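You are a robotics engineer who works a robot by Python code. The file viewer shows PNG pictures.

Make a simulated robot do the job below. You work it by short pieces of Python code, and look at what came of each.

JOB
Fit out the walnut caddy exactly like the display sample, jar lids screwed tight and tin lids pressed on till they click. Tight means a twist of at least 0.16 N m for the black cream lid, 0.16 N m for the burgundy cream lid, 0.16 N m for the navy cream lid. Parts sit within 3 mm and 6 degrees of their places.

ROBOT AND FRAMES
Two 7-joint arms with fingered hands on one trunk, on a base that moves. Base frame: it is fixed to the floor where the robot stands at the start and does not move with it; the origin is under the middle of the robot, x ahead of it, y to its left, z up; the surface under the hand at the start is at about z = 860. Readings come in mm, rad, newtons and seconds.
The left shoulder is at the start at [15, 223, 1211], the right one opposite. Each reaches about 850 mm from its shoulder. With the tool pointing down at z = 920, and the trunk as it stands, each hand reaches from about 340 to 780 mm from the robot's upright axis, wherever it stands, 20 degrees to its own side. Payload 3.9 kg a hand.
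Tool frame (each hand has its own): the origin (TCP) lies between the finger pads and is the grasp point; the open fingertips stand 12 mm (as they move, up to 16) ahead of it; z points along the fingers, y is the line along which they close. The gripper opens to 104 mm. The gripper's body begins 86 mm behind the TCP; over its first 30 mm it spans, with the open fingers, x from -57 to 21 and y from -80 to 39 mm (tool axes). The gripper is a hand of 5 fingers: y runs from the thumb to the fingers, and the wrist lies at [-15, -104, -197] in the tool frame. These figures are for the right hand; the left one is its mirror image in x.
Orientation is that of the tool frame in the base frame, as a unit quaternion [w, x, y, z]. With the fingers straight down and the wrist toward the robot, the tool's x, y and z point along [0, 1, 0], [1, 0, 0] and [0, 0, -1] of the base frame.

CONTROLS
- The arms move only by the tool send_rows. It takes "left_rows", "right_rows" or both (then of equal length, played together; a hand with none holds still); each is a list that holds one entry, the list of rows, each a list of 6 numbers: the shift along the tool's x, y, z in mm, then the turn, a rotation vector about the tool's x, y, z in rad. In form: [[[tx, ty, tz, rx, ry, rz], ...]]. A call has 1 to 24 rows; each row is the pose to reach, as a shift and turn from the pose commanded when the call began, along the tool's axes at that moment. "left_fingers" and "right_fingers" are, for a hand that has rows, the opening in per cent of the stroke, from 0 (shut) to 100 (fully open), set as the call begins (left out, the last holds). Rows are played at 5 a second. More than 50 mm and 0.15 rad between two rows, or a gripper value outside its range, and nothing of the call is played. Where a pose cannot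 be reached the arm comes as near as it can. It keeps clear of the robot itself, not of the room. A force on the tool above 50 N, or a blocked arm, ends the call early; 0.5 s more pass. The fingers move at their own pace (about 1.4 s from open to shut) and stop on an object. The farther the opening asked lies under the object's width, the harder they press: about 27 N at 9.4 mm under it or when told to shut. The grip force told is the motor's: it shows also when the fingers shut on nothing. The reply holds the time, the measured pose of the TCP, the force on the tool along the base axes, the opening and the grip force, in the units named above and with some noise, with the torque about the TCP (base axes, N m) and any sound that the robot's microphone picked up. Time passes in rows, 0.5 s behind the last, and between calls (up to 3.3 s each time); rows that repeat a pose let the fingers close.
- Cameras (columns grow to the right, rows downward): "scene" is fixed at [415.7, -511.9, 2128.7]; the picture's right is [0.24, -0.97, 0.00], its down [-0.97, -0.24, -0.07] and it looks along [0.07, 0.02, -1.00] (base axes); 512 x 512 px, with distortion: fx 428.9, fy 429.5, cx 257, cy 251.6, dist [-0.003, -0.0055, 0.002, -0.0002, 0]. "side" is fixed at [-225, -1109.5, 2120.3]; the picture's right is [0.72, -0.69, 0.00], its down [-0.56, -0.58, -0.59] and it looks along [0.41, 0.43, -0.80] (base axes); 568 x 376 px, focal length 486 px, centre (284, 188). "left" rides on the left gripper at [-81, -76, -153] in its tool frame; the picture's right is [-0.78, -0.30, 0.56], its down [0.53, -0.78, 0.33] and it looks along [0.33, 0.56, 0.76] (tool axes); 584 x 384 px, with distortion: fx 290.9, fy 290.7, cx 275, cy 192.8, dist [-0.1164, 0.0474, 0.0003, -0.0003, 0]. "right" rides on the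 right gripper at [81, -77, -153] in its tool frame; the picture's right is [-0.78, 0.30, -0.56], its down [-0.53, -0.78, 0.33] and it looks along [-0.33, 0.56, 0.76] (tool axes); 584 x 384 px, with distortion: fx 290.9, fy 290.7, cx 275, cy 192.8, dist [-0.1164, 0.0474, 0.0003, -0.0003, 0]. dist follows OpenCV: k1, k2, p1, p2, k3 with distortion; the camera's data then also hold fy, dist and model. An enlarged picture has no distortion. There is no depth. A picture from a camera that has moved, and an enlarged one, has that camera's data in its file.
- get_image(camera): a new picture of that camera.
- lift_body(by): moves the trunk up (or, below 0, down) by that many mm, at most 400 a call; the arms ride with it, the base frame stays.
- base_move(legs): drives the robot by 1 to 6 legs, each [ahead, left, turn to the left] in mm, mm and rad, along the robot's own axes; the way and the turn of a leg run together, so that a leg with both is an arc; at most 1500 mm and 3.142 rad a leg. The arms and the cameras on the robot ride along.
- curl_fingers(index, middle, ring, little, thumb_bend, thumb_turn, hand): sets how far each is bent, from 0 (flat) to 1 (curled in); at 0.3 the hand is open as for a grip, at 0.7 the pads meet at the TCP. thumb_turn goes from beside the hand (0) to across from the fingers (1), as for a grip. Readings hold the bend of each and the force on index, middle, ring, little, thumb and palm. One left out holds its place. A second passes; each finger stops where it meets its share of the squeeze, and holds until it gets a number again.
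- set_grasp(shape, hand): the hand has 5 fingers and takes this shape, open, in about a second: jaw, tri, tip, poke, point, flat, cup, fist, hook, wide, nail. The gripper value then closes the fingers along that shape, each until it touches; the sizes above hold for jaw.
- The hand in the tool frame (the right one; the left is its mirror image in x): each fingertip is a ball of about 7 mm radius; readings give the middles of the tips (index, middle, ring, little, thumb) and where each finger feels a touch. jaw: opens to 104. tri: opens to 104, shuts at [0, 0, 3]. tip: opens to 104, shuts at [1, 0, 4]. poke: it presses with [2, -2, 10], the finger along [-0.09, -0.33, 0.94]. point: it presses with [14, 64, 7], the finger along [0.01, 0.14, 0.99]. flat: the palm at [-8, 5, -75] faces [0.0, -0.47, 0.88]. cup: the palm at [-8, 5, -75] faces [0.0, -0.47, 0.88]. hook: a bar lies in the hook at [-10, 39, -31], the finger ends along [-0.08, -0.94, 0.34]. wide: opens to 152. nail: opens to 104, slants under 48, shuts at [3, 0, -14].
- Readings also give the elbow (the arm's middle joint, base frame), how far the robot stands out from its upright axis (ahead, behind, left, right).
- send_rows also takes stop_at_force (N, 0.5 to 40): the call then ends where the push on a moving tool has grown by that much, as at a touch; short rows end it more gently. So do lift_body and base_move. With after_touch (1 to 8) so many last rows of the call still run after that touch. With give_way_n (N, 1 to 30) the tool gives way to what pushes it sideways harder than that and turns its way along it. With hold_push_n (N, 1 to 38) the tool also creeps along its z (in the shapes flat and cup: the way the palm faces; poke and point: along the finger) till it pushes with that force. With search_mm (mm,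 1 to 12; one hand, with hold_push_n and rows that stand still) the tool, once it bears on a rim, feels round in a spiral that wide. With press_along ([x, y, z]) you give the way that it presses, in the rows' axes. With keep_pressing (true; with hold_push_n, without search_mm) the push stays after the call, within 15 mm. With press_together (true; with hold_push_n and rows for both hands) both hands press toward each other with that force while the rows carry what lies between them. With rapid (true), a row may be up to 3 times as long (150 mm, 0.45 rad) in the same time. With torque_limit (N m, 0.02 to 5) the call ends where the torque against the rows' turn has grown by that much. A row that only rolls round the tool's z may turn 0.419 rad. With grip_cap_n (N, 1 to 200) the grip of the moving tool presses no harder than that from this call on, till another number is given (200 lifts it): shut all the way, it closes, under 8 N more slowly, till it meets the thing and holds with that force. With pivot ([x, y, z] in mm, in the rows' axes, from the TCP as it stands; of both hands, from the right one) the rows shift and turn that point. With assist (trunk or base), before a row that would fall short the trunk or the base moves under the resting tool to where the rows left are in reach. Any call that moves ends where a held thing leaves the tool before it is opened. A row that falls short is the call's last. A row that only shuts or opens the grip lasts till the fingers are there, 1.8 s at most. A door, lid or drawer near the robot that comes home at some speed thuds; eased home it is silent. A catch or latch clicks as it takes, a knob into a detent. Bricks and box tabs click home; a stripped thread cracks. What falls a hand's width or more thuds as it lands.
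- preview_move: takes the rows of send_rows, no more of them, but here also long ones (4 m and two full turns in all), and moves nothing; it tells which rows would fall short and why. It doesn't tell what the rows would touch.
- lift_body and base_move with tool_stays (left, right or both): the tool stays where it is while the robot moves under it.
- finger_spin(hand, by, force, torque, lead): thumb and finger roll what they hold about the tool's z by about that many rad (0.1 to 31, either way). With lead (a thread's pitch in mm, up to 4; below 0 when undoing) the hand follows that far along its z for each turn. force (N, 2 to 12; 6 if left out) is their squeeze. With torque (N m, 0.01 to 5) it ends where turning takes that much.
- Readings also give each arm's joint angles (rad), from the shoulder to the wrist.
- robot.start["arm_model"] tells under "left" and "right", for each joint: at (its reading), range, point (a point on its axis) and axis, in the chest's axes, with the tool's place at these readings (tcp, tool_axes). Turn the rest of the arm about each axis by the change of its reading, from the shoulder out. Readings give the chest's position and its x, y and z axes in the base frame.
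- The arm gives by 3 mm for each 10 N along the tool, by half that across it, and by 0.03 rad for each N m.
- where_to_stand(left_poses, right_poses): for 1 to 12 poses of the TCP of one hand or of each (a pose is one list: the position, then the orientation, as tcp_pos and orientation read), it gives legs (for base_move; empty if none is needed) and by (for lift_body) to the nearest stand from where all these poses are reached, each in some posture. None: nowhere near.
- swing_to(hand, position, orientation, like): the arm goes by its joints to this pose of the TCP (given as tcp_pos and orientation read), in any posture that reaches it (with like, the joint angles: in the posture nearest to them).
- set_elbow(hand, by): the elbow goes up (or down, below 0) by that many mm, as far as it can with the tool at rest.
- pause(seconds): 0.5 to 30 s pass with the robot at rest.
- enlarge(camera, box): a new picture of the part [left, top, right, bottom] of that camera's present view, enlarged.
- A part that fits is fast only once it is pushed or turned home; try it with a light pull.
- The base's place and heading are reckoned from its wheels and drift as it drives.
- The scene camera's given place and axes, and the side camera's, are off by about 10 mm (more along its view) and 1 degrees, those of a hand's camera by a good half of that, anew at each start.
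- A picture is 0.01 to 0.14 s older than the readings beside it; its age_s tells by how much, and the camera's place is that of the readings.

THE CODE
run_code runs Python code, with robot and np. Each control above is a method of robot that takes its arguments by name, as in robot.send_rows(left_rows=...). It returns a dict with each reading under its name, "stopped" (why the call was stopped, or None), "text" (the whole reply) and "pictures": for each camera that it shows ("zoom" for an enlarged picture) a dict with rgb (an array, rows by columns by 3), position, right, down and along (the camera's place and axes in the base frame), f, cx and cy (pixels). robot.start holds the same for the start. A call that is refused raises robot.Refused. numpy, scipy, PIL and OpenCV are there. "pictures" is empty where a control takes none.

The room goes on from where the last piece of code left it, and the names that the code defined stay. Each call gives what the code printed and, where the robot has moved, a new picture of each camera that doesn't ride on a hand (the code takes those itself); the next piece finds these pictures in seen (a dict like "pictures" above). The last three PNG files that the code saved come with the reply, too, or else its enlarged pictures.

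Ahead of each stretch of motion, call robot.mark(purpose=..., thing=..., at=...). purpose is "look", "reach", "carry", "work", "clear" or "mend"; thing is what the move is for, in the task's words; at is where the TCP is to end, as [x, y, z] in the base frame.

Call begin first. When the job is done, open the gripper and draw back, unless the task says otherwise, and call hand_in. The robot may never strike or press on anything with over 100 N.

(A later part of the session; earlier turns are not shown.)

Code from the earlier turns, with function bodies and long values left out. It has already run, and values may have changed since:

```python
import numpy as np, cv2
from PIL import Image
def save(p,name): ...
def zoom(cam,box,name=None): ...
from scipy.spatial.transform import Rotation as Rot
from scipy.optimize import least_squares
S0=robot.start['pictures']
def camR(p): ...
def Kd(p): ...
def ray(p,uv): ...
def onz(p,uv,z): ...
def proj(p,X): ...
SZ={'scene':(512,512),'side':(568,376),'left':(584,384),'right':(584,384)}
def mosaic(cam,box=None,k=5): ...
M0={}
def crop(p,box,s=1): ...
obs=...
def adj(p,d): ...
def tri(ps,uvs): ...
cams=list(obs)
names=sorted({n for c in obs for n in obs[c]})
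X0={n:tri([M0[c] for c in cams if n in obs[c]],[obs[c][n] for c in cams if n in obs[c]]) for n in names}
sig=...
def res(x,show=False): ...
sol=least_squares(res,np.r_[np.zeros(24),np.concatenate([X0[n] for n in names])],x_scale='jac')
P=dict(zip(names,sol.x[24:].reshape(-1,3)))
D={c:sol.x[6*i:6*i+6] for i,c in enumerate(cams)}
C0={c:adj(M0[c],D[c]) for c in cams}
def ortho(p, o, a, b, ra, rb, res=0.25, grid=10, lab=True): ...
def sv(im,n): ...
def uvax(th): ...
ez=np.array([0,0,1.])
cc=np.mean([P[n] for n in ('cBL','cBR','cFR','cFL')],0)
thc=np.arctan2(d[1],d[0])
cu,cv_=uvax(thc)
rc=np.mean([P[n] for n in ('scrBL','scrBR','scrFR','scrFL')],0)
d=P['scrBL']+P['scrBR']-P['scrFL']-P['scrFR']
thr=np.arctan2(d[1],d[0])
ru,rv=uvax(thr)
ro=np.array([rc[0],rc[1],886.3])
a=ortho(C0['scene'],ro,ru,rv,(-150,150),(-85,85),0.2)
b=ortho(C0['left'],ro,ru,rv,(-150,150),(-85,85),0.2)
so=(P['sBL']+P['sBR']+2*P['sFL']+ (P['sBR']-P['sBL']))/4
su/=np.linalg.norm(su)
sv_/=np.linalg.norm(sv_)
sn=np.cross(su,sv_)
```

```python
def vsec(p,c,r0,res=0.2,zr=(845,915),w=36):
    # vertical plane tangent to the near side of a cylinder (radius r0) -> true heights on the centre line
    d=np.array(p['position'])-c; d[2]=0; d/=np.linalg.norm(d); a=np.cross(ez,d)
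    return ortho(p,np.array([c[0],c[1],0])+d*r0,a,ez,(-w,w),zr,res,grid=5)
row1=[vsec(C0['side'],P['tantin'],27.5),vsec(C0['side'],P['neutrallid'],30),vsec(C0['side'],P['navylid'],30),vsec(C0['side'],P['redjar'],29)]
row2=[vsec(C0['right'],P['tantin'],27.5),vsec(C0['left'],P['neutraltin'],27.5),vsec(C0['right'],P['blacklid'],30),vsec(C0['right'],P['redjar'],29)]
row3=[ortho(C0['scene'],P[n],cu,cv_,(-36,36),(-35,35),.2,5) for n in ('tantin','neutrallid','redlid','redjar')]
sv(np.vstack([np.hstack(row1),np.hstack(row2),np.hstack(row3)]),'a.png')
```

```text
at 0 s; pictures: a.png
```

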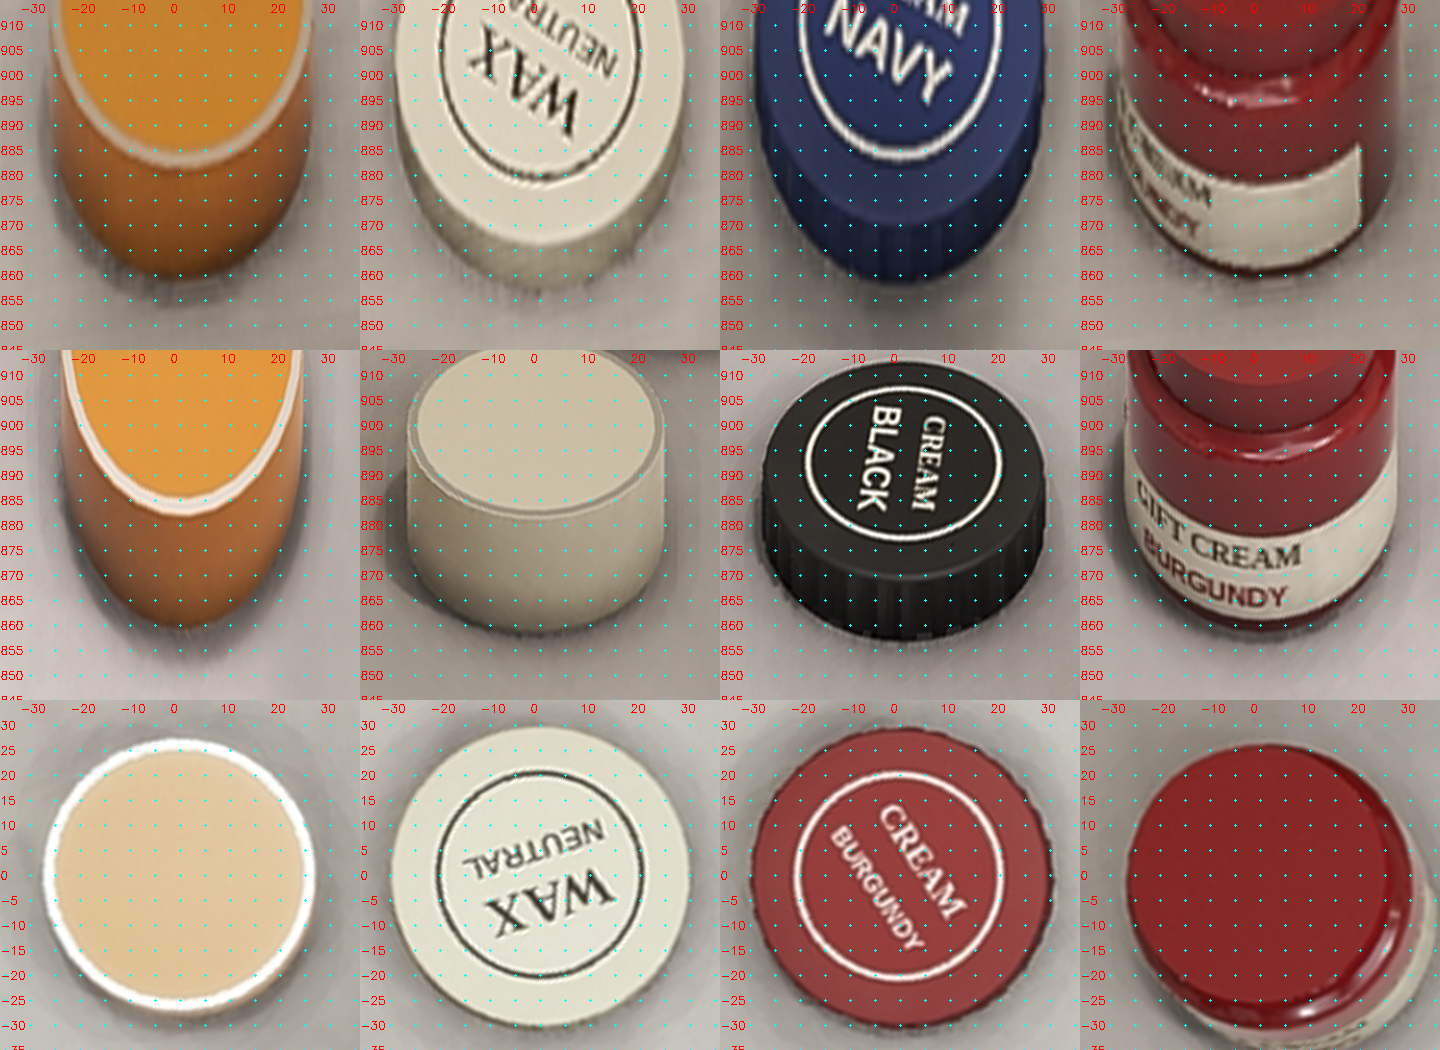

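```python
zr=zoom('side',[0,0,340,376],'a.png'); zr2=zoom('scene',[0,240,270,512],'b.png')
sc=C0['scene']
tFL=onz(sc,[(38,917)],857)[0]; tBL=onz(sc,[(651,31)],857)[0]; print(tFL,tBL)
tu,tv=uvax(thr); tO=np.array([tFL[0],tFL[1],0])
def T2(X): X=np.array(X,float); return np.array([(X-tO)@tu,(X-tO)@tv,X[2]])
def Tw(u,v,z=0): return tO+u*tu+v*tv+z*ez
for n in names:
    if n[0]!='s' or n in('sFL','sFR','sBL'): print(n,T2(P[n]).round(0))
print('rack',T2(rc),'caddy',T2(cc),'robot',T2([0,0,0]))
AM=robot.start['arm_model']
def fk(h,q):
    m=AM[h]; R=np.eye(3); t=np.zeros(3); pts=[];axs=[]
    for i in range(7):
        a=np.array(m['axis'][i]); a=a/np.linalg.norm(a); p=np.array(m['point'][i])
        pts.append(R@p+t); axs.append(R@a)
        Ri=Rot.from_rotvec(a*(q[i]-m['at'][i])).as_matrix()
        t=t+R@(p-Ri@p); R=R@Ri
    return R@np.array(m['tcp'])+t, R@np.array(m['tool_axes']).T, np.array(pts), np.array(axs)
for h in ('left','right'):
    p,R,pts,axs=fk(h,AM[h]['at']); print(h,np.linalg.norm(np.diff(pts,axis=0),axis=1).round(0),(R.T@(pts[5]-p)).round(0),(R.T@axs[6]).round(2))
    p,R,pts,axs=fk(h,np.zeros(7)); print(pts.round(0),axs.round(2))
```

```text
[526.2358796  159.16681925 857.        ] [1151.01635624  -59.26049614  857.        ]
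blackjar [198. 356. 904.]
blacklid [330. 385. 869.]
brownlid [267. 580. 865.]
browntin [779. 334. 879.]
cBL [841. 275. 900.]
cBR [1137.  292.  901.]
cFL [854.  59. 900.]
cFR [1148.   75.  900.]
cap [737.  47. 940.]
navyjar [407. 495. 904.]
navylid [610.  80. 869.]
neutrallid [681. 325. 865.]
neutraltin [253. 485. 879.]
redjar [435. 342. 904.]
redlid [518. 206. 869.]
sBL [ 467.  604. 1018.]
sFL [465. 415. 909.]
sFR [763. 417. 907.]
tanlid [503.  61. 865.]
tantin [618. 217. 879.]
rack [264.86087899 158.60191968 864.40529065] caddy [995.11776808 175.31426307 900.4969611 ] robot [ 321.33289806 -446.09802281    0.        ]
left [ 70.  98. 230.  99. 206.  55.] [  15. -105. -197.] [-0.  -0.6 -0.8]
[[  39.  157.    0.]
 [  39.  226.    0.]
 [  39.  226.  -98.]
 [  59.  225. -328.]
 [  39.  225. -424.]
 [  39.  225. -630.]
 [  39.  224. -685.]] [[ 0. -1.  0.]
 [ 1.  0.  0.]
 [-0.  0.  1.]
 [ 0. -1.  0.]
 [-0.  0.  1.]
 [ 0. -1.  0.]
 [-0.  0.  1.]]
right [ 70.  98. 230.  99. 206.  55.] [ -15. -104. -197.] [-0.   0.6  0.8]
[[  39. -150.    1.]
 [  39. -220.    1.]
 [  39. -220.  -97.]
 [  59. -221. -326.]
 [  39. -221. -423.]
 [  40. -222. -629.]
 [  40. -222. -684.]] [[ 0. -1.  0.]
 [-1.  0. -0.]
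 [ 0. -0. -1.]
 [-0. -1.  0.]
 [ 0. -0. -1.]
 [-0. -1.  0.]
 [ 0. -0. -1.]]
at 0 s; pictures: a.png, b.png
```

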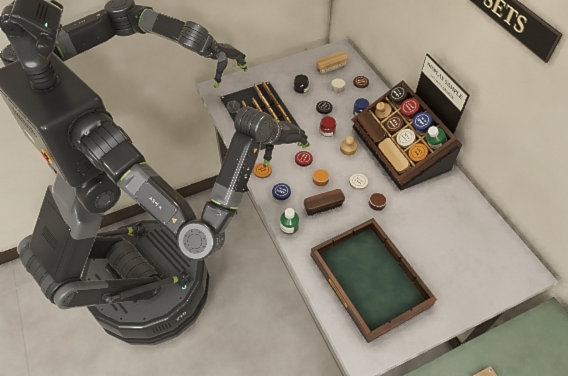

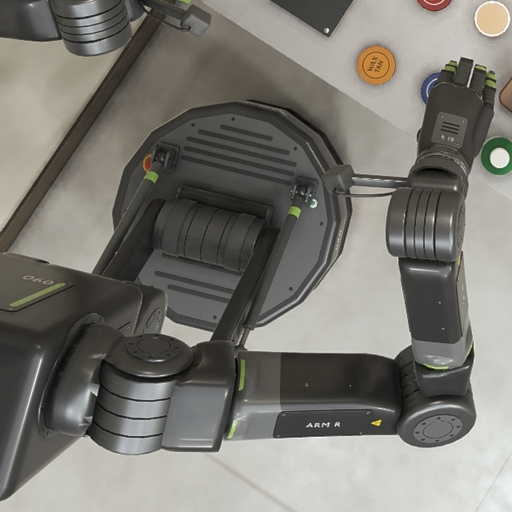

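```python
def qR(q): return Rot.from_quat([q[1],q[2],q[3],q[0]]).as_matrix()
def Rq(R): x,y,z,w=Rot.from_matrix(R).as_quat(); return [float(w),float(x),float(y),float(z)]
def tips(r,h): return np.array(r[h+'_tcp_pos'])+np.array(r[h+'_fingertips'])@qR(r[h+'_orientation']).T
def ballview(p,pts,cen,half=150,s=2,rad=7):
    uv=proj(p,cen)[0]; x0=int(max(0,uv[0]-half)); y0=int(max(0,uv[1]-half))
    q=crop(p,[x0,y0,x0+2*half,y0+2*half],s); im=np.zeros((int(2*half*s),int(2*half*s),3),np.uint8); im[:q['rgb'].shape[0],:q['rgb'].shape[1]]=q['rgb']
    for X in pts:
        v=X-q['position']; v/=np.linalg.norm(v); a=np.cross(v,[.3,.2,.9]); a/=np.linalg.norm(a); b=np.cross(v,a); t=np.linspace(0,2*np.pi,40)[:,None]
        cv2.polylines(im,[np.round(proj(q,X+rad*(np.cos(t)*a+np.sin(t)*b))*16).astype(np.int32)],True,(255,0,0),1,cv2.LINE_AA,4)
    return im
r0=robot.start; tl,tr=tips(r0,'left'),tips(r0,'right')
A=[ballview(C0['right'],tr,tr[4],120,1.5),ballview(C0['right'],tr,tr[1],120,1.5),ballview(C0['left'],tl,tl[4],120,1.5),ballview(C0['left'],tl,tl[1],120,1.5)]
B=[ballview(C0['side'],tr,tr[4],60,3),ballview(C0['side'],tr,tr[1],60,3),ballview(C0['side'],tl,tl[4],60,3),ballview(C0['side'],tl,tl[1],60,3)]
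Cc=[ballview(C0['scene'],tr,tr[4],60,3),ballview(C0['scene'],tr,tr[1],60,3),ballview(C0['scene'],tl,tl[4],60,3),ballview(C0['scene'],tl,tl[1],60,3)]
sv(np.vstack([np.hstack(A),np.hstack(B),np.hstack(Cc)]),'a.png')
for h in ('left','right'):
    R=qR(r0[h+'_orientation']); print(h,R.T@(M0[h]['position']-r0[h+'_tcp_pos']),(camR(M0[h])@R).round(4))
def Rdown(psi):   # psi: heading of the tool's y in the frame
    c,s=np.cos(psi),np.sin(psi); return np.array([[-s,c,0],[c,s,0],[0,0,-1.]]).T
for h,n in (('left','brownlid'),('right','brownlid'),('right','blacklid')):
    w=robot.where_to_stand(**{h+'_poses':[list(P[n]+[0,0,5])+Rq(Rdown(thr))]}); print(h,n,w['text'])
```

```text
left [ -80.38329457  -75.98329457 -153.32147566] [[-0.7765 -0.296   0.5563]
 [ 0.5339 -0.778   0.3312]
 [ 0.3348  0.5542  0.7621]]
right [  82.08797959  -74.80157065 -154.01044976] [[-0.7774  0.2948 -0.5556]
 [-0.5331 -0.7776  0.3334]
 [-0.3338  0.5554  0.7617]]
left brownlid legs: [[300.0, -300.0, 0.0], [0.0, 0.0, -0.524]]
by: 0.0
right brownlid legs: [[300.0, -75.0, 0.0], [0.0, 0.0, 0.262]]
by: -100.0
right blacklid legs: [[150.0, 0.0, 0.0]]
by: -100.0
at 0 s; pictures: scene, side, a.png
```

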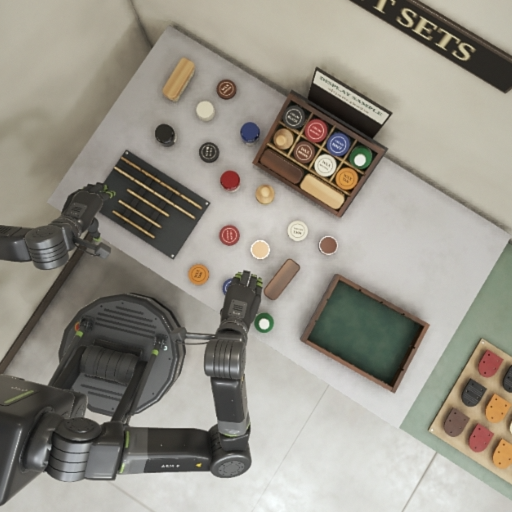

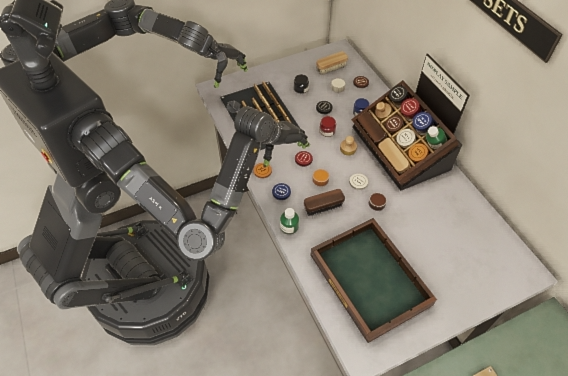

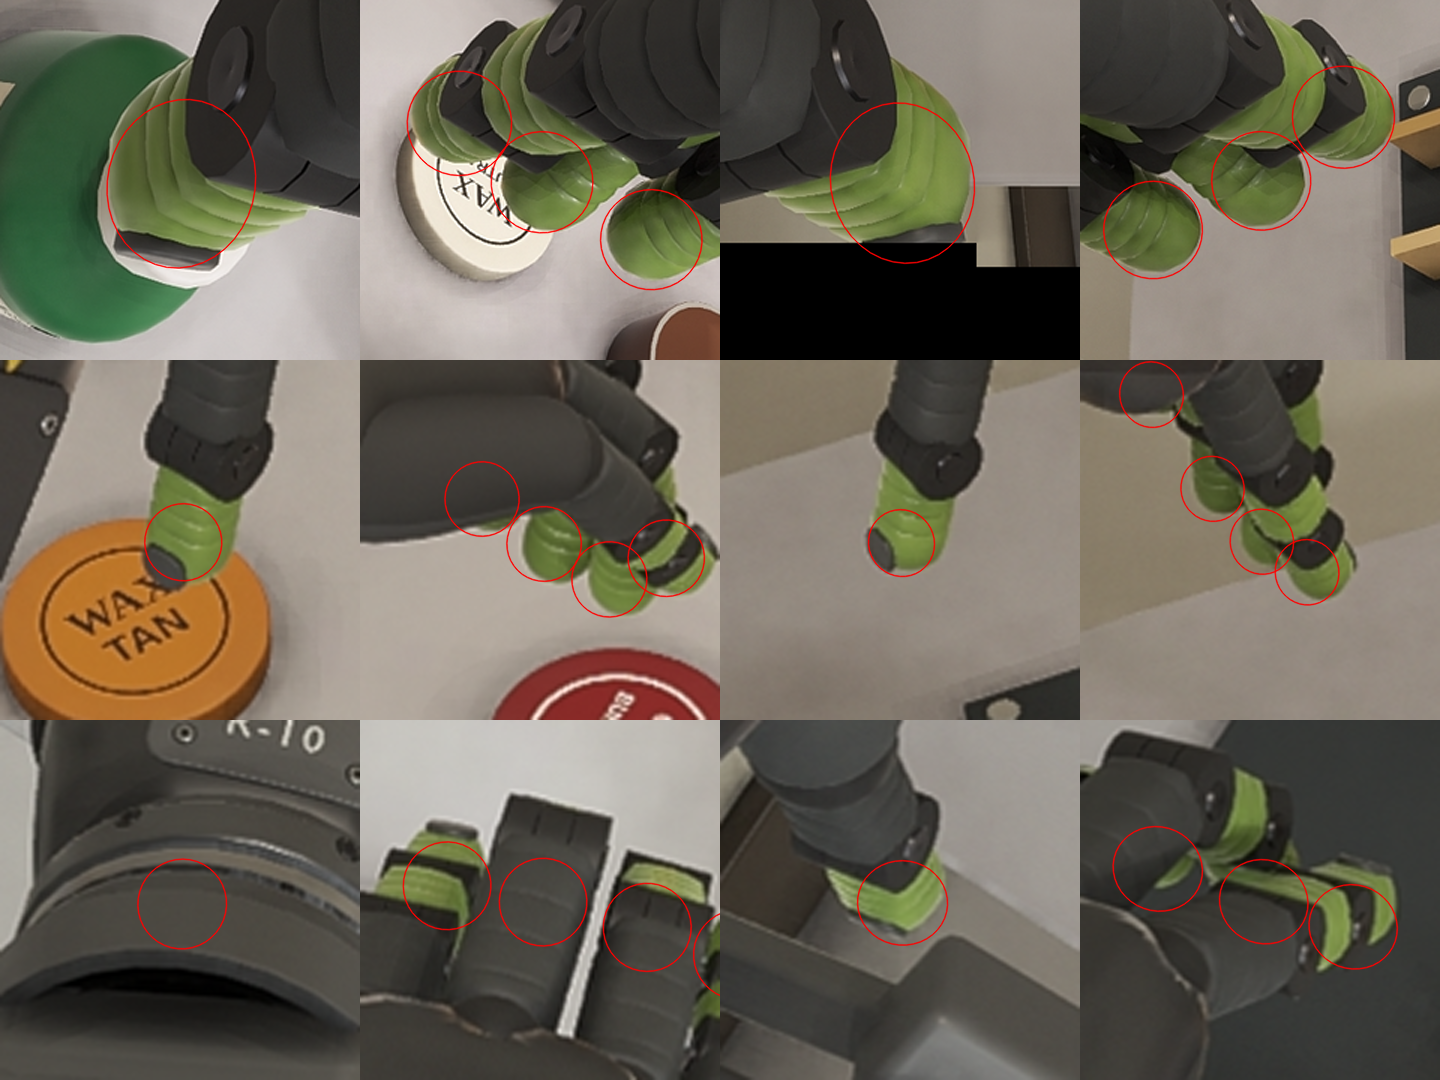

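```python
CH0=np.array(r0['chest axes']).T
def Rz(a): return Rot.from_rotvec([0,0,a]).as_matrix()
def chest_of(u,v,hd,dz=0):
    R=Rz(thr+np.radians(hd)); return Tw(u,v)+R@np.array([-24.9,-1.7,1210+dz]), R@CH0
def ik(h,ch,p,R,q0,iters=60):
    lo,hi=np.array(AM[h]['range']).T; mid=(lo+hi)/2; hw=(hi-lo)/2
    pc=ch[1].T@(np.array(p)-ch[0]); Rc=ch[1].T@R; q=np.array(q0,float)
    for it in range(iters):
        t,Rt,pts,axs=fk(h,q)
        e=np.r_[(pc-t)/300,Rot.from_matrix(Rc@Rt.T).as_rotvec()]
        J=np.vstack([np.cross(axs,t-pts).T/300,axs.T]); Ji=J.T@np.linalg.inv(J@J.T+1e-3*np.eye(6))
        n=np.linalg.norm(e); dq=Ji@(e*min(1,.4/max(n,1e-9)))
        if it<iters-4: dq+=(np.eye(7)-np.linalg.pinv(J)@J)@(-0.15*((q-mid)/hw)**7/hw)
        q=np.clip(q+dq,lo,hi)
        if n<1e-3 and np.abs(dq).max()<3e-3: break
    t,Rt,pts,axs=fk(h,q)
    err=np.linalg.norm(pc-t)+300*np.linalg.norm(Rot.from_matrix(Rc@Rt.T).as_rotvec())
    return q,err,np.min(np.minimum(q-lo,hi-q)),ch[0]+ch[1]@pts[3]
def track(h,ch,way,q0):
    # way: list of (u,v,z,psi_deg) in the table frame
    q=np.array(q0); out=[]
    for i,w in enumerate(way):
        if i:
            a=np.array(way[i-1],float); b=np.array(w,float); n=int(max(np.linalg.norm(b[:3]-a[:3])/60,abs(b[3]-a[3])/15))+1
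            for s in np.linspace(0,1,n+1)[1:-1]:
                m=a+(b-a)*s; q=ik(h,ch,Tw(*m[:3]),Rdown(thr+np.radians(m[3])),q,8)[0]
        q,err,mar,el=ik(h,ch,Tw(*w[:3]),Rdown(thr+np.radians(w[3])),q); out.append((w,q,err,mar,T2(el)))
    return out
def show(out):
    for w,q,err,mar,el in out: print(w,'err %.1f margin %.2f'%(err,mar),q.round(2),'elbow',el.round(0))
for st in [(520,-250,10),(560,-230,15),(500,-260,0)]:
    print(st); ch=chest_of(*st)
    show(track('right',ch,[(600,100,1000,15),(300,229,885,0),(300,83,885,0),(1030,205,890,3),(1064,170,890,-87),(925,240,890,-87),(925,240,890,3),(925,170,890,93),(925,170,890,130)],AM['right']['at']))
```

```text
(520, -250, 10)
(600, 100, 1000, 15) err 25.6 margin 0.00 [ 1.28  0.88 -1.31  2.51  0.83 -1.69  1.45] elbow [ 936.   55. 1148.]
(300, 229, 885, 0) err 0.0 margin 0.25 [ 1.26 -0.15 -1.56  1.18  0.6  -1.49  1.57] elbow [ 615.   90. 1107.]
(300, 83, 885, 0) err 0.0 margin 0.20 [ 1.25 -0.2  -1.69  1.57  0.64 -1.77  1.93] elbow [ 599.   81. 1103.]
(1030, 205, 890, 3) err 0.0 margin 0.77 [ 1.38  1.73 -1.79  1.68  1.47 -0.5   0.13] elbow [1063. -174. 1212.]
(1064, 170, 890, -87) err 0.0 margin 0.54 [ 1.38  1.55 -1.75  1.77  0.88 -1.47  2.08] elbow [1054. -116. 1201.]
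(925, 240, 890, -87) err 0.0 margin 0.31 [ 1.4   1.17 -1.71  1.71  0.96 -1.7   2.3 ] elbow [1001.   -6. 1180.]
(925, 240, 890, 3) err 0.0 margin 0.67 [ 1.38  1.57 -1.76  1.84  1.03 -0.63  0.7 ] elbow [1055. -122. 1202.]
(925, 170, 890, 93) err 0.0 margin 0.57 [ 1.36  1.47 -1.71  1.44  2.29 -1.23 -1.74] elbow [1046.  -92. 1195.]
(925, 170, 890, 130) err 0.0 margin 0.40 [ 1.37  1.29 -1.69  1.27  2.15 -1.61 -2.19] elbow [1021.  -38. 1184.]
(560, -230, 15)
(600, 100, 1000, 15) err 57.3 margin 0.00 [ 1.5   0.78 -1.55  2.51  0.87 -1.75  1.75] elbow [ 916.  135. 1189.]
(300, 229, 885, 0) err 0.0 margin 0.22 [ 1.37 -0.19 -1.7   1.14  0.76 -1.46  1.71] elbow [ 613.  120. 1137.]
(300, 83, 885, 0) err 0.0 margin 0.13 [ 1.31 -0.27 -1.74  1.48  0.74 -1.76  2.03] elbow [ 590.  100. 1122.]
(1030, 205, 890, 3) err 0.0 margin 0.62 [ 1.36  1.91 -1.83  1.89  1.23 -0.48  0.4 ] elbow [1098. -164. 1226.]
(1064, 170, 890, -87) err 0.0 margin 0.48 [ 1.41  1.69 -1.82  1.97  0.86 -1.53  2.21] elbow [1092.  -95. 1209.]
(925, 240, 890, -87) err 0.0 margin 0.25 [ 1.42  1.27 -1.77  1.89  1.   -1.75  2.47] elbow [1037.   31. 1187.]
(925, 240, 890, 3) err 0.0 margin 0.47 [ 1.35  1.7  -1.79  2.04  0.83 -0.68  0.93] elbow [1093.  -97. 1211.]
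(925, 170, 890, 93) err 0.0 margin 0.60 [ 1.33  1.65 -1.72  1.68  2.26 -1.1  -1.65] elbow [1089.  -81. 1209.]
(925, 170, 890, 130) err 0.0 margin 0.52 [ 1.34  1.47 -1.68  1.54  2.16 -1.49 -2.07] elbow [1070.  -25. 1194.]
(500, -260, 0)
(600, 100, 1000, 15) err 0.0 margin 0.10 [ 1.19  0.76 -1.21  2.42  0.82 -1.64  1.22] elbow [ 934.  -12. 1121.]
(300, 229, 885, 0) err 0.0 margin 0.10 [ 1.2  -0.3  -1.49  1.05  0.52 -1.42  1.4 ] elbow [ 605.   39. 1095.]
(300, 83, 885, 0) err 0.0 margin 0.13 [ 1.11 -0.27 -1.6   1.53  0.46 -1.77  1.7 ] elbow [ 613.   29. 1066.]
(1030, 205, 890, 3) err 0.0 margin 0.92 [ 1.31  1.43 -1.65  1.47  1.57 -0.58 -0.01] elbow [1043. -183. 1191.]
(1064, 170, 890, -87) err 0.0 margin 0.53 [ 1.31  1.26 -1.6   1.55  0.86 -1.48  1.95] elbow [1028. -132. 1177.]
(925, 240, 890, -87) err 0.0 margin 0.31 [ 1.35  0.91 -1.59  1.48  0.89 -1.69  2.14] elbow [ 969.  -36. 1157.]
(925, 240, 890, 3) err 0.0 margin 0.86 [ 1.39  1.29 -1.71  1.64  1.17 -0.65  0.51] elbow [1031. -137. 1185.]
(925, 170, 890, 93) err 0.0 margin 0.63 [ 1.29  1.16 -1.53  1.17  2.21 -1.38 -1.76] elbow [1013. -102. 1166.]
(925, 170, 890, 130) err 0.0 margin 0.25 [ 1.34  0.95 -1.57  0.95  2.06 -1.75 -2.28] elbow [ 976.  -45. 1160.]
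at 0 s; pictures: none, as the robot has not moved
```

```python
sc0=adj(S0['scene'],D['scene'])
print('skirting',[T2(x).round(0) for x in onz(sc0,[(80,248),(2,362),(88,250),(4,372)],60)])
print('sign',T2(tri([C0['scene'],C0['side']],[(1389,241),(1166,94)])).round(0),T2(tri([C0['scene'],C0['side']],[(1770,472),(1378,302)])).round(0))
ch=chest_of(510,-270,12)
show(track('left',ch,[(503,245,1064,12),(300,200,1064,12),(130,100,1064,20),(100,60,1064,30),(100,20,1040,30)],AM['left']['at']))
show(track('right',ch,[(890,200,1096,12),(600,230,1020,5),(300,229,885,0),(300,83,885,0),(300,83,980,0),(600,220,990,-40),(1064,170,890,-87)],AM['right']['at']))
import inspect; print([m for m in dir(robot) if not m.startswith('_')])
```

```text
skirting [array([-154., -172.,   60.]), array([-162., -814.,   60.]), array([-116., -160.,   60.]), array([-127., -847.,   60.])]
sign [ 509.  636. 1146.] [ 720.  635. 1148.]
(503, 245, 1064, 12) err 0.0 margin 0.42 [ 1.74  0.02 -1.6   1.45 -2.06  1.48 -1.68] elbow [ 233.   17. 1260.]
(300, 200, 1064, 12) err 0.0 margin 0.62 [ 1.77  0.64 -1.64  1.89 -2.04  1.38 -1.83] elbow [  56.  -75. 1259.]
(130, 100, 1064, 20) err 0.0 margin 0.35 [ 1.82  1.23 -1.65  2.16 -2.01  1.34 -2.02] elbow [ -34. -242. 1238.]
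(100, 60, 1064, 30) err 0.0 margin 0.26 [ 1.84  1.35 -1.65  2.25 -2.03  1.44 -1.91] elbow [ -39. -281. 1231.]
(100, 20, 1040, 30) err 0.0 margin 0.13 [ 1.8   1.48 -1.68  2.39 -2.09  1.41 -1.89] elbow [ -40. -322. 1218.]
(890, 200, 1096, 12) err 0.0 margin 0.48 [-0.02  1.29  0.56  1.98  1.32 -1.53  0.25] elbow [1032. -131. 1128.]
(600, 230, 1020, 5) err 0.0 margin 0.14 [-0.9   2.43  0.78  2.09  1.12 -0.98  1.63] elbow [ 880.   40. 1355.]
(300, 229, 885, 0) err 541.2 margin 0.00 [-1.15  2.57  1.04  1.72  1.   -1.25  2.21] elbow [ 829.   84. 1312.]
(300, 83, 885, 0) err 580.8 margin 0.00 [-1.15  2.57  1.1   2.09  1.   -1.54  2.62] elbow [ 829.   83. 1313.]
(300, 83, 980, 0) err 498.2 margin 0.00 [-1.15  2.57  1.25  2.05  1.19 -1.56  2.43] elbow [ 828.   83. 1316.]
(600, 220, 990, -40) err 24.4 margin 0.00 [-1.15  2.57  1.02  1.96  1.26 -1.55  2.31] elbow [ 829.   84. 1311.]
(1064, 170, 890, -87) err 0.0 margin 0.58 [-0.57  1.65  0.13  1.69  0.96 -1.37  2.09] elbow [1037. -111. 1222.]
['Refused', 'start']
at 0 s; pictures: none, as the robot has not moved
```

```python
lib=r'''
from scipy.ndimage import gaussian_filter1d, map_coordinates
def fproj(p,X):
    Y=(X-p['position'])@camR(p).T; z=np.maximum(Y[:,2],1e-3); x=Y[:,0]/z; y=Y[:,1]/z
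    if 'dist' in p:
        d=p['dist']; r2=np.minimum(x*x+y*y,3); k=1+d[0]*r2+d[1]*r2*r2
        x,y=x*k+2*d[2]*x*y+d[3]*(r2+2*x*x),y*k+d[2]*(r2+2*y*y)+2*d[3]*x*y
    return np.c_[p['f']*x+p['cx'],p.get('fy',p['f'])*y+p['cy']]
def seg(a,b,step=2.,trim=1.,kind=0):
    a=np.array(a,float); b=np.array(b,float); L=np.linalg.norm(b-a); t=(b-a)/L; n=max(2,int((L-2*trim)/step)+1)
    return np.c_[a+np.linspace(trim,L-trim,n)[:,None]*t,np.tile(t,(n,1)),np.full(n,kind)]
def circ(c,r,n=60,kind=0,a0=0,a1=2*np.pi):
    t=np.linspace(a0,a1,n,endpoint=False); return np.c_[np.array(c)+r*np.c_[np.cos(t),np.sin(t),0*t],-np.sin(t),np.cos(t),0*t,np.full(n,kind)]
def xf(m,R,t): return np.c_[m[:,:3]@R.T+t,m[:,3:6]@R.T,m[:,6]]
def emeas(p,m,rng_mm,thr_=6):
    # kind 0 any edge, 1 ridge, 2 brighter on the left of the tangent (seen from the camera), 3 brighter on the right
    X=m[:,:3]; uv=fproj(p,X); t=fproj(p,X+m[:,3:6]*.5)-uv; t/=np.linalg.norm(t,axis=1)[:,None]+1e-9; n=np.c_[t[:,1],-t[:,0]]
    dep=(X-p['position'])@np.array(p['along']); ppm=p['f']/np.maximum(dep,20)
    rp=np.maximum(rng_mm*ppm,1.6); K=int(min(np.ceil(rp.max()),60))+4; s=np.arange(-K,K+.01,.5)
    H,W=p['rgb'].shape[:2]; im=p['rgb'].astype(np.float32); prof=0
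    for o in (-1.5,0,1.5):
        g=(uv+o*t)[:,None,:]+s[None,:,None]*n[:,None,:]
        prof=prof+cv2.remap(im,g[...,0].astype(np.float32),g[...,1].astype(np.float32),cv2.INTER_LINEAR,borderMode=cv2.BORDER_REPLICATE)/3
    g1=gaussian_filter1d(prof,1.6,axis=1,order=1)*2; mag=np.linalg.norm(g1,axis=2); gl=g1.sum(2)
    k=m[:,6]; mag=np.where((k==2)[:,None],mag*(gl>0),mag); mag=np.where((k==3)[:,None],mag*(gl<0),mag)
    if (k==1).any():
        sg=max(1.6,float(np.median(ppm[k==1]))*.9); rid=np.abs(gaussian_filter1d(prof.mean(2),sg,axis=1,order=2))*sg*sg*2; mag=np.where((k==1)[:,None],rid,mag)
    pk=np.zeros_like(mag,bool); pk[:,1:-1]=(mag[:,1:-1]>=mag[:,:-2])&(mag[:,1:-1]>mag[:,2:])
    sc_=np.where(pk&(np.abs(s)[None]<=rp[:,None]),np.sqrt(mag)*np.exp(-.5*(s[None]/rp[:,None])**2),0); i=sc_.argmax(1).clip(1,len(s)-2); a=np.arange(len(X))
    y0,y1,y2=mag[a,i-1],mag[a,i],mag[a,i+1]; off=s[i]+.5*np.clip(.5*(y0-y2)/np.minimum(y0-2*y1+y2,-1e-6),-1,1)
    ok=(sc_[a,i]>0)&(y1>thr_)&(uv[:,0]>3)&(uv[:,0]<W-4)&(uv[:,1]>3)&(uv[:,1]<H-4)&(dep>30)
    if 'mask' in p: ok&=~p['mask'][uv[:,1].clip(0,H-1).astype(int),uv[:,0].clip(0,W-1).astype(int)]
    return uv+off[:,None]*n,n,ok,ppm
def efit(make,x0,sig,ranges=(3,2,1,.6),s_mm=.25,verbose=True,thr_=6,xp=None):
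    x=np.array(x0,float); x0=x.copy() if xp is None else np.array(xp,float); sig=np.array(sig,float)
    for rg in ranges:
        ms=[emeas(p,m,rg,thr_) for p,m in make(x)]; sc_=max(s_mm,rg/4)
        def rr(x): return [(((fproj(p,m[:,:3])-u)*n).sum(1)/ppm)[ok] for (p,m),(u,n,ok,ppm) in zip(make(x),ms)]
        for it in range(6):
            e=np.concatenate(rr(x)); J=np.array([(np.concatenate(rr(x+np.eye(len(x))[j]*sig[j]*1e-3))-e)/(sig[j]*1e-3) for j in range(len(x))]).T
            w=1/(1+(e/sc_)**2)**2/sc_**2/4; A=J.T@(J*w[:,None])+np.diag(1/sig**2)
            x=x-np.linalg.solve(A,J.T@(w*e)+(x-x0)/sig**2)
    if verbose: print('  fit',[(int((np.abs(e)<2*s_mm).sum()),len(m[2]),round(float(np.median(np.abs(e))) if len(e) else 0,2)) for e,m in zip(rr(x),ms)],'sd',np.sqrt(np.diag(np.linalg.inv(A))).round(4))
    return x
def draw(p,ms,s=1,cols=((255,0,0),(0,255,255),(255,0,255),(0,255,0))):
    im=cv2.resize(p['rgb'],None,fx=s,fy=s,interpolation=cv2.INTER_CUBIC) if s!=1 else p['rgb'].copy()
    for m,c in zip(ms,cols):
        ok=(m[:,:3]-p['position'])@np.array(p['along'])>30
        for u in (fproj(p,m[ok,:3])+.5)*s-.5:
            if abs(u).max()<5000: cv2.circle(im,(int(u[0]*16),int(u[1]*16)),12,c,-1,cv2.LINE_AA,4)
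    return im
def rectm(x0,x1,y0,y1,z=0,kind=0,step=2.):
    c=[(x0,y0,z),(x1,y0,z),(x1,y1,z),(x0,y1,z)]; return np.vstack([seg(c[i],c[(i+1)%4],step if i%2==0 or y1-y0>10 else .7,1.,kind) for i in range(4)])
def F(th): u,v=uvax(th); return np.array([u,v,ez]).T
def caddym(a=148.4,b=108.7,w=12.,gv=(29.8,-39.6),gp=69.4,gw=3.,gd=4.):
    ia,ib=a-w,b-w; m=[rectm(-a,a,-b,b,step=3),seg((-ia,-ib,0),(ia,-ib,0),3,kind=3)]
    e=[-ia,-gp-gw,-gp+gw,-gw,gw,gp-gw,gp+gw,ia]
    m+=[seg((e[i],ib,0),(e[i+1],ib,0),3,kind=2) for i in (0,2,4,6)]
    e=[-ib,gv[1]-gw,gv[1]+gw,gv[0]-gw,gv[0]+gw,ib]
    for i in (0,2,4): m+=[seg((-ia,e[i],0),(-ia,e[i+1],0),3,kind=2),seg((ia,e[i+1],0),(ia,e[i],0),3,kind=2)]
    def poly(c): return [seg(c[i],c[i+1],.5,.8,2) for i in range(3)]
    for u in (-gp,0,gp): m+=poly([(u-gw,ib,0),(u-gw,ib+gd,0),(u+gw,ib+gd,0),(u+gw,ib,0)])
    for v in gv:
        m+=poly([(-ia,v-gw,0),(-ia-gd,v-gw,0),(-ia-gd,v+gw,0),(-ia,v+gw,0)]); m+=poly([(ia,v+gw,0),(ia+gd,v+gw,0),(ia+gd,v-gw,0),(ia,v-gw,0)])
    return np.vstack(m)
def longtop(L=140.,gp=69.4,t=2.5):
    e=[-L,-gp-3,-gp+3,-3,3,gp-3,gp+3,L]; return np.vstack([rectm(e[i],e[i+1],-t,t,kind=2) for i in (0,2,4,6)])
def shorttop(L=71.25,t=2.5): return rectm(-L,L,-t,t,kind=2)
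'''
exec(lib); open('lib1.py','w').write(lib)
def mk(x): 
    m=xf(caddym(*x[4:]) if False else CM(x[4:]),F(x[3]),x[:3]); return [(C0['scene'],m),(C0['side'],m)]
base_=caddym(); 
def CM(y):
    m=base_.copy(); m[:,0]*=y[0]; m[:,1]*=y[1]; return m
x=efit(mk,[*cc,thc,1,1],[2,2,2,.01,.01,.01],ranges=(1.5,1,.7,.6)); print(x,np.degrees(x[3]))
CAD=x.copy()
DV={}
for n,(u,v,m) in dict(L1=(0,70.3,longtop()),L2=(0,35,longtop()),S1=(.8,-.3,shorttop()),S2=(-.8,-40.5,shorttop()),S3=(.8,-75.7,shorttop())).items():
    def mk(x):
        mm=m.copy(); mm[:,0]*=x[4]; mm[:,1]*=x[5]; mm=xf(mm,F(x[3]),x[:3]); return [(C0[c],mm) for c in ('scene','left','right')]
    x=efit(mk,[*(ro+u*ru+v*rv),thr,1,1],[2,2,2,.01,.01,.1],ranges=(1.2,.8,.6)); DV[n]=x; print(n,T2(x[:3]).round(2),np.degrees(x[3]-thr).round(2),x[4:].round(4))
```

```text
  fit [(610, 770, 0.13), (697, 770, 0.06)] sd [0.028  0.0254 0.0673 0.0002 0.0002 0.0002]
[ 3.69397411e+02 -8.39109273e+02  9.00711958e+02 -2.72918440e-01
  1.00051264e+00  1.00118602e+00] -15.637074735212499
  fit [(294, 296, 0.05), (292, 296, 0.04), (25, 296, 0.58)] sd [0.0497 0.0639 0.0879 0.0003 0.0009 0.0101]
L1 [265.14 228.91 886.01] -0.2 [1.0023 1.0075]
  fit [(274, 296, 0.13), (296, 296, 0.05), (35, 296, 0.53)] sd [0.0606 0.0665 0.111  0.0004 0.0008 0.0114]
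L2 [265.11 193.49 886.09] -0.13 [1.001  1.0137]
  fit [(152, 152, 0.08), (147, 152, 0.08), (5, 152, 0.12)] sd [0.0837 0.1484 0.1733 0.0009 0.002  0.0142]
S1 [265.6  158.27 885.81] -0.14 [1.0011 1.0242]
  fit [(152, 152, 0.06), (142, 152, 0.08), (12, 152, 0.1)] sd [0.0809 0.1541 0.2063 0.0008 0.002  0.0135]
S2 [263.83 118.02 885.5 ] -0.16 [1.0012 1.0195]
  fit [(152, 152, 0.13), (142, 152, 0.05), (5, 152, 0.59)] sd [0.0888 0.1687 0.2795 0.0009 0.002  0.0139]
S3 [265.22  82.78 885.4 ] -0.07 [1.0009 1.0024]
at 0 s; pictures: none, as the robot has not moved
```

```python
lib2=r'''
st=dict(robot.start); LOG=[]
G=np.zeros(3)   # world = Rz(G[2]) * reported + (G[0],G[1]) : offset of the wheel reckoning
def b2w(p,R): Q=Rz(G[2]); return Q@np.array(p,float)+[G[0],G[1],0],Q@R
def w2b(p,R): Q=Rz(G[2]); return Q.T@(np.array(p,float)-[G[0],G[1],0]),Q.T@R
def meas(h): return np.array(st[h+'_tcp_pos'],float),qR(st[h+'_orientation'])
cmd={h:meas(h) for h in ('left','right')}
def psi_of(R): return np.degrees(np.arctan2(R[1,1],R[0,1])-thr)
def upd(r,hs=('right',),quiet=False):
    st.update({k:v for k,v in r.items() if k!='pictures'}); LOG.append({k:v for k,v in r.items() if k!='pictures'})
    if quiet: return r
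    ex=[l for l in r['text'].split('\n') if not l.startswith(('left_','right_','time','trunk','robot x','stands','chest'))]
    print('t=%.1f'%r.get('time',-1),'stopped:',r['stopped'],ex if ex else '')
    for h in hs:
        p,R=b2w(*meas(h)); print(' ',h,'T',T2(p).round(1),'psi %.2f'%psi_of(R),'tilt',np.degrees(R[:2,2]).round(2),'F',st[h+'_force'],'Tq',st[h+'_ft_torque'],'w',st[h+'_gripper_width'],'grip',st[h+'_finger_force'],st[h+'_finger forces'])
    return r
def resync(hs=('left','right')):
    for h in hs: cmd[h]=meas(h)
def mark(purpose,thing,p): robot.mark(purpose=purpose,thing=thing,at=[round(float(v),1) for v in w2b(p,np.eye(3))[0]])
def RT(psi,tx=0,ty=0): return Rdown(thr+np.radians(psi))@Rot.from_rotvec(np.radians([tx,ty,0])).as_matrix()
def dense(h,way,blend):
    # way: world poses (p,R); returns a rounded path of positions and rotations in the reported frame
    ps=[cmd[h][0]]; Rs=[cmd[h][1]]
    for p,R in way: a,b=w2b(p,R); ps.append(a); Rs.append(b)
    qs=[Rot.from_matrix(R).as_quat() for R in Rs]; Pn=[ps[0]]; Qn=[qs[0]]
    for i in range(1,len(ps)):
        dv=Rot.from_matrix(Rs[i-1].T@Rs[i]).as_rotvec(); L=max(np.linalg.norm(ps[i]-ps[i-1]),np.linalg.norm(dv)*320); n=max(2,int(L/.5))
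        s=np.linspace(0,1,n+1)[1:]; Pn+=list(ps[i-1]+s[:,None]*(ps[i]-ps[i-1])); Qn+=list((Rot.from_matrix(Rs[i-1])*Rot.from_rotvec(s[:,None]*dv)).as_quat())
    Pn=np.array(Pn); Qn=np.array(Qn)
    for i in range(1,len(Qn)):
        if Qn[i]@Qn[i-1]<0: Qn[i]*=-1
    Y=np.c_[Pn,Qn]
    if blend and len(way)>1:
        k=min(int(blend/.5),len(Y)-1); Yp=np.vstack([2*Y[0]-Y[k:0:-1],Y,2*Y[-1]-Y[-2:-k-2:-1]]); ker=np.ones(2*k+1)/(2*k+1)
        Y=np.array([np.convolve(Yp[:,j],ker,'valid') for j in range(7)]).T
    ds=np.maximum(np.linalg.norm(np.diff(Y[:,:3],axis=0),axis=1),(Rot.from_quat(Y[:-1,3:]).inv()*Rot.from_quat(Y[1:,3:])).magnitude()*320)
    return Y,np.r_[0,np.cumsum(ds+1e-9)]
def prof(L,v,n=None,acc=16.,end=None):
    # step lengths: ease in, cruise at v per row, ease out
    m=n or 1
    while True:
        k=np.arange(m); stp=np.minimum(np.minimum((k+.7)*acc,(m-k-.4)*(end or acc*.75)),v)
        if stp.sum()>=L or n: break
        m+=1
    return np.cumsum(stp)/stp.sum()
def plan(ways,v=45,blend=25,n=None,end=None):
    Ds={h:dense(h,w,blend) for h,w in ways.items()}; fr=prof(max(d[1][-1] for d in Ds.values()),v,n,end=end); out={}
    for h,(Y,s) in Ds.items():
        Z_=np.array([np.interp(fr*s[-1],s,Y[:,j]) for j in range(7)]).T; out[h]=[(z[:3],Rot.from_quat(z[3:]).as_matrix()) for z in Z_]
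    return out
def rows_of(h,poses):
    p0,R0=cmd[h]; rows=[]; prev=np.zeros(3)
    for p,R in poses:
        rv_=Rot.from_matrix(R0.T@R).as_rotvec(); a=np.linalg.norm(rv_)
        if a>1e-6: rv_=min([rv_*(1+2*np.pi*k/a) for k in (-2,-1,0,1)],key=lambda c:np.linalg.norm(c-prev))
        prev=rv_; rows.append([round(float(x),3) for x in R0.T@(p-p0)]+[round(float(x),5) for x in rv_])
    return rows
def preview(pl):
    n=len(next(iter(pl.values()))); idx=np.unique(np.linspace(0,n-1,min(n,24)).round().astype(int))
    r=robot.preview_move(**{h+'_rows':[rows_of(h,[ps[i] for i in idx])] for h,ps in pl.items()}); print('preview',n,'rows:',r['text']); return r
def play(pl,fingers=None,hold=0,quiet=False,**kw):
    pl={h:ps+[ps[-1]]*hold for h,ps in pl.items()}; n=len(next(iter(pl.values()))); k=int(np.ceil(n/24)); cuts=np.linspace(0,n,k+1).round().astype(int)
    for a,b in zip(cuts[:-1],cuts[1:]):
        args={h+'_rows':[rows_of(h,ps[a:b])] for h,ps in pl.items()}
        for h,f in (fingers or {}).items():
            if a==0: args[h+'_fingers']=float(f)
        r=upd(robot.send_rows(**args,**kw),tuple(pl),quiet)
        for h,ps in pl.items(): cmd[h]=ps[b-1]
        if r['stopped'] or any(k_ in kw for k_ in ('hold_push_n','give_way_n','assist')): resync(tuple(pl))
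        if r['stopped']: break
    return r
def go(h,way,f=None,v=45,blend=25,n=None,end=None,**kw): return play(plan({h:way},v,blend,n,end),{h:f} if f is not None else None,**kw)
def cw(h): return b2w(*cmd[h])
def pct(w): return float(np.clip(w/104*100,0,100))
def drive(u,v,hd,**kw):
    x,y,a=st['robot x, y, heading']; p,R=w2b(Tw(u,v),Rz(thr+np.radians(hd))); th=np.arctan2(R[1,0],R[0,0])-a
    d=Rz(-(a+th/2))@(p-[x,y,0])/np.sinc(th/2/np.pi); leg=[round(float(d[0]),1),round(float(d[1]),1),round(float(th),4)]
    print('leg',leg); r=upd(robot.base_move(legs=[leg],**kw),('left','right')); resync(); print('  base',st['robot x, y, heading'],'wanted',p[:2].round(1),round(a+th,4)); return r
MOUNT={'right':(np.array([81,-76.6,-153.2]),None),'left':(np.array([-81,-76.6,-153.2]),None)}
def hcam(p,h=None):
    # a hand camera's picture with its mount correction and the reckoning offset applied
    h=h or p['cam']; q=adj(p,D[h]); pos,R=b2w(q['position'],camR(q).T); q['position']=pos; q['right'],q['down'],q['along']=R.T; return q
def snap(c):
    p=robot.get_image(camera=c)['pictures'][c]; p['cam']=c; return p
def zm(c,box): p=zoom(c,[int(round(b)) for b in box]); p['cam']=c; return p
def cal(p): return adj(p,D[p['cam']]) if p['cam'] in ('scene','side') else hcam(p)
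def zat(c,pts,pad=6,minw=None):
    base=cal(snap(c)) if c in('left','right') else adj(S0[c],D[c]); uv=fproj(base,np.atleast_2d(np.array(pts,float))); W,H=SZ[c]
    a=uv.min(0)-pad; b=uv.max(0)+pad; w=max(b[0]-a[0],(b[1]-a[1])*W/H,minw or W/6); w=min(w,W); hh=w*H/W; m=(a+b)/2
    x0=np.clip(m[0]-w/2,0,W-w); y0=np.clip(m[1]-hh/2,0,H-hh); return zm(c,[x0,y0,x0+w,y0+hh])
'''
exec(lib2); open('lib2.py','w').write(lib2)
mark('reach','long divider',Tw(285,229,884))
r=drive(505,-270,10); print(r['text']); print(r['pictures'].keys())
```

```text
leg [123.5, -220.3, -0.156]
t=2.3 stopped: None 
  left T [ 514.8  240.2 1063. ] psi 10.02 tilt [-0.06  0.25] F [-0.3, -0.1, 0.7] Tq [-0.02, -0.03, 0.0] w 103.5 grip 0.0 [0.0, 0.1, 0.0, 0.0, 0.0, 0.0]
  right T [ 899.3  183.5 1095.7] psi 9.85 tilt [-0.22  0.26] F [0.1, 0.7, -0.4] Tq [0.04, -0.02, -0.03] w 103.5 grip 0.2 [0.0, 0.1, 0.0, 0.0, 0.0, 0.0]
  base [103.1, -225.6, -0.158] wanted [ 107.  -230.9] -0.156
time: 2.3
left_tcp_pos: [586.4, -405.7, 1063.0]
left_orientation: [-0.002, 0.76, 0.65, 0.001]
left_force: [-0.3, -0.1, 0.7]
left_ft_torque: [-0.02, -0.03, 0.0]
left_gripper_width: 103.5
left_finger_force: 0.0
left_shape: jaw
left_bend: [0.3, 0.3, 0.3, 0.3, 0.3, 0.97]
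left_finger forces: [0.0, 0.1, 0.0, 0.0, 0.0, 0.0]
left_fingertips: [[-5.5, 58.2, 2.3], [10.8, 59.1, 4.0], [27.7, 59.8, -0.4], [43.0, 57.2, -19.0], [0.2, -59.4, 2.2]]
left_joint angles: [1.585, 0.023, -1.403, 1.471, -2.231, 1.63, -1.772]
left_elbow: [474.3, -70.4, 1211.9]
right_tcp_pos: [408.0, -751.0, 1095.7]
right_orientation: [-0.003, 0.761, 0.649, 0.0]
right_force: [0.1, 0.7, -0.4]
right_ft_torque: [0.04, -0.02, -0.03]
right_gripper_width: 103.5
right_finger_force: 0.2
right_shape: jaw
right_bend: [0.3, 0.3, 0.3, 0.3, 0.3, 0.97]
right_finger forces: [0.0, 0.1, 0.0, 0.0, 0.0, 0.0]
right_fingertips: [[4.8, 58.1, 2.9], [-10.7, 59.1, 4.0], [-27.9, 58.9, 0.0], [-43.0, 57.6, -19.0], [-0.6, -59.0, 2.3]]
right_joint angles: [0.155, 1.197, 0.476, 1.988, 1.25, -1.649, 0.227]
right_elbow: [65.1, -759.9, 1103.9]
trunk travel left (down, up): [-325.0, 66.0]
robot x, y, heading: [103.1, -225.6, -0.158]
stands out: [582.0, 352.0, 277.0, 604.0]
chest position: [79.2, -227.7, 1210.5]
chest axes: [[0.9877, -0.155, -0.0187], [0.1551, 0.9879, 0.0035], [0.0179, -0.0064, 0.9998]]
dict_keys([])
at 2 s; pictures: scene, side
```

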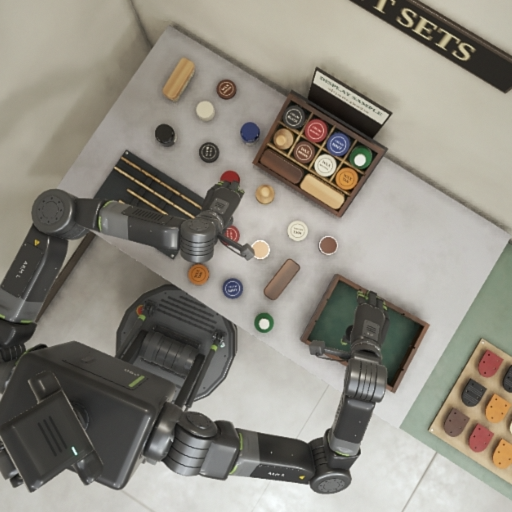

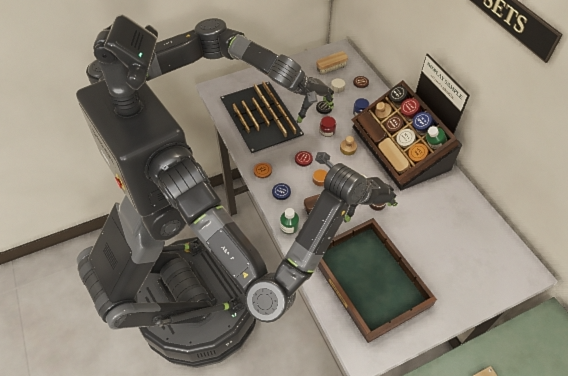

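```python
def lidm(r=20.6): return circ([0,0,0],r,90,1)
RND={}
for n in ('brownlid','blacklid','redlid','tanlid','neutrallid','navylid','tantin','browntin','neutraltin','blackjar','navyjar','redjar'):
    cs=[c for c in cams if n in obs[c]]; k=1 if n.endswith('lid') else 0; r_={'lid':20.6,'tin':26.8,'jar':26.}[n[-3:]]
    x=efit(lambda x:[(C0[c],circ(x[:3],x[3],90,k)) for c in cs],[*P[n],r_],[1,1,1,.3],ranges=(1.2,.8,.6),verbose=False); RND[n]=x; print(n,T2(x[:3]).round(1),x[3].round(2),(x[:3]-P[n]).round(1))
WM={}
for n,x in RND.items(): WM[n]=circ(x[:3],x[3],70,1 if n.endswith('lid') else 0)
WM['caddy']=xf(CM(CAD[4:]),F(CAD[3]),CAD[:3])
for n,x in DV.items(): WM[n]=xf(longtop() if n[0]=='L' else shorttop(),F(x[3]),x[:3])
def register(p,names=None,sig=(5,5,5,.02,.02,.02),ranges=(8,5,3,2,1,.6),name=None,x0=None):
    q=cal(p); m=np.vstack([WM[n] for n in (names or WM)]); uv=fproj(q,m[:,:3]); H,W=q['rgb'].shape[:2]
    m=m[(uv[:,0]>-20)&(uv[:,0]<W+20)&(uv[:,1]>-20)&(uv[:,1]<H+20)&((m[:,:3]-q['position'])@q['along']>40)]
    x=efit(lambda x:[(adj(q,x),m)],np.zeros(6) if x0 is None else x0,sig,ranges,xp=np.zeros(6)); q2=adj(q,x)
    dR=camR(q2).T@camR(q); print('  cam shift T',(np.array([tu,tv,ez])@(q2['position']-q['position'])).round(2),'rot deg T',np.degrees(np.array([tu,tv,ez])@Rot.from_matrix(dR).as_rotvec()).round(2))
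    if name: sv(draw(q2,[m],2),name)
    return q2
pr=snap('right'); pl_=snap('left')
for h,p in (('right',pr),('left',pl_)):
    R=qR(st[h+'_orientation']); print(h,(R.T@(p['position']-st[h+'_tcp_pos'])).round(2),(camR(p)@R).round(4).tolist())
qr=register(pr,name='a.png'); ql=register(pl_,name='b.png')
```

```text
brownlid [267.5 579.5 866.5] 20.35 [-0.2 -0.3  1.1]
blacklid [330.5 384.8 869.8] 20.31 [-0.1 -0.1  0.6]
redlid [517.8 206.  870. ] 20.31 [-0.1  0.1  1. ]
tanlid [503.   60.5 865. ] 20.39 [ 0.   0.3 -0.3]
neutrallid [680.7 325.4 864.8] 20.35 [ 0.3  0.  -0.6]
navylid [610.4  79.7 870.6] 20.26 [-0.1  0.   1.6]
tantin [617.9 217.6 878. ] 27.18 [ 0.2  0.2 -1.1]
browntin [779.1 333.9 880.8] 26.96 [-0.3 -0.1  1.6]
neutraltin [252.6 486.4 878.9] 26.95 [ 1.1  0.2 -0.2]
blackjar [197.  355.8 904.8] 25.89 [0.2 0.5 0.9]
navyjar [406.7 495.3 904.4] 25.78 [ 0.6 -0.4  0.7]
redjar [434.8 341.9 904.5] 25.68 [0.4 0.5 0.5]
right [  81.45  -77.73 -154.03] [[-0.7758, 0.2967, -0.557], [-0.5356, -0.7764, 0.3324], [-0.3338, 0.556, 0.7611]]
left [ -82.41  -76.61 -153.91] [[-0.7762, -0.2962, 0.5567], [0.5352, -0.7763, 0.3331], [0.3335, 0.5564, 0.7611]]
  fit [(479, 789, 0.14)] sd [5.707e-01 5.458e-01 2.166e-01 1.400e-03 1.500e-03 4.000e-04]
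  cam shift T [-2.35 -1.74 -0.92] rot deg T [ 0.06 -0.45 -0.02]
  fit [(898, 1415, 0.23)] sd [3.015e-01 2.393e-01 9.000e-02 5.000e-04 7.000e-04 3.000e-04]
  cam shift T [-2.5  -2.03  0.29] rot deg T [-0.23 -0.15 -0.2 ]
at 2 s; pictures: a.png, b.png
```

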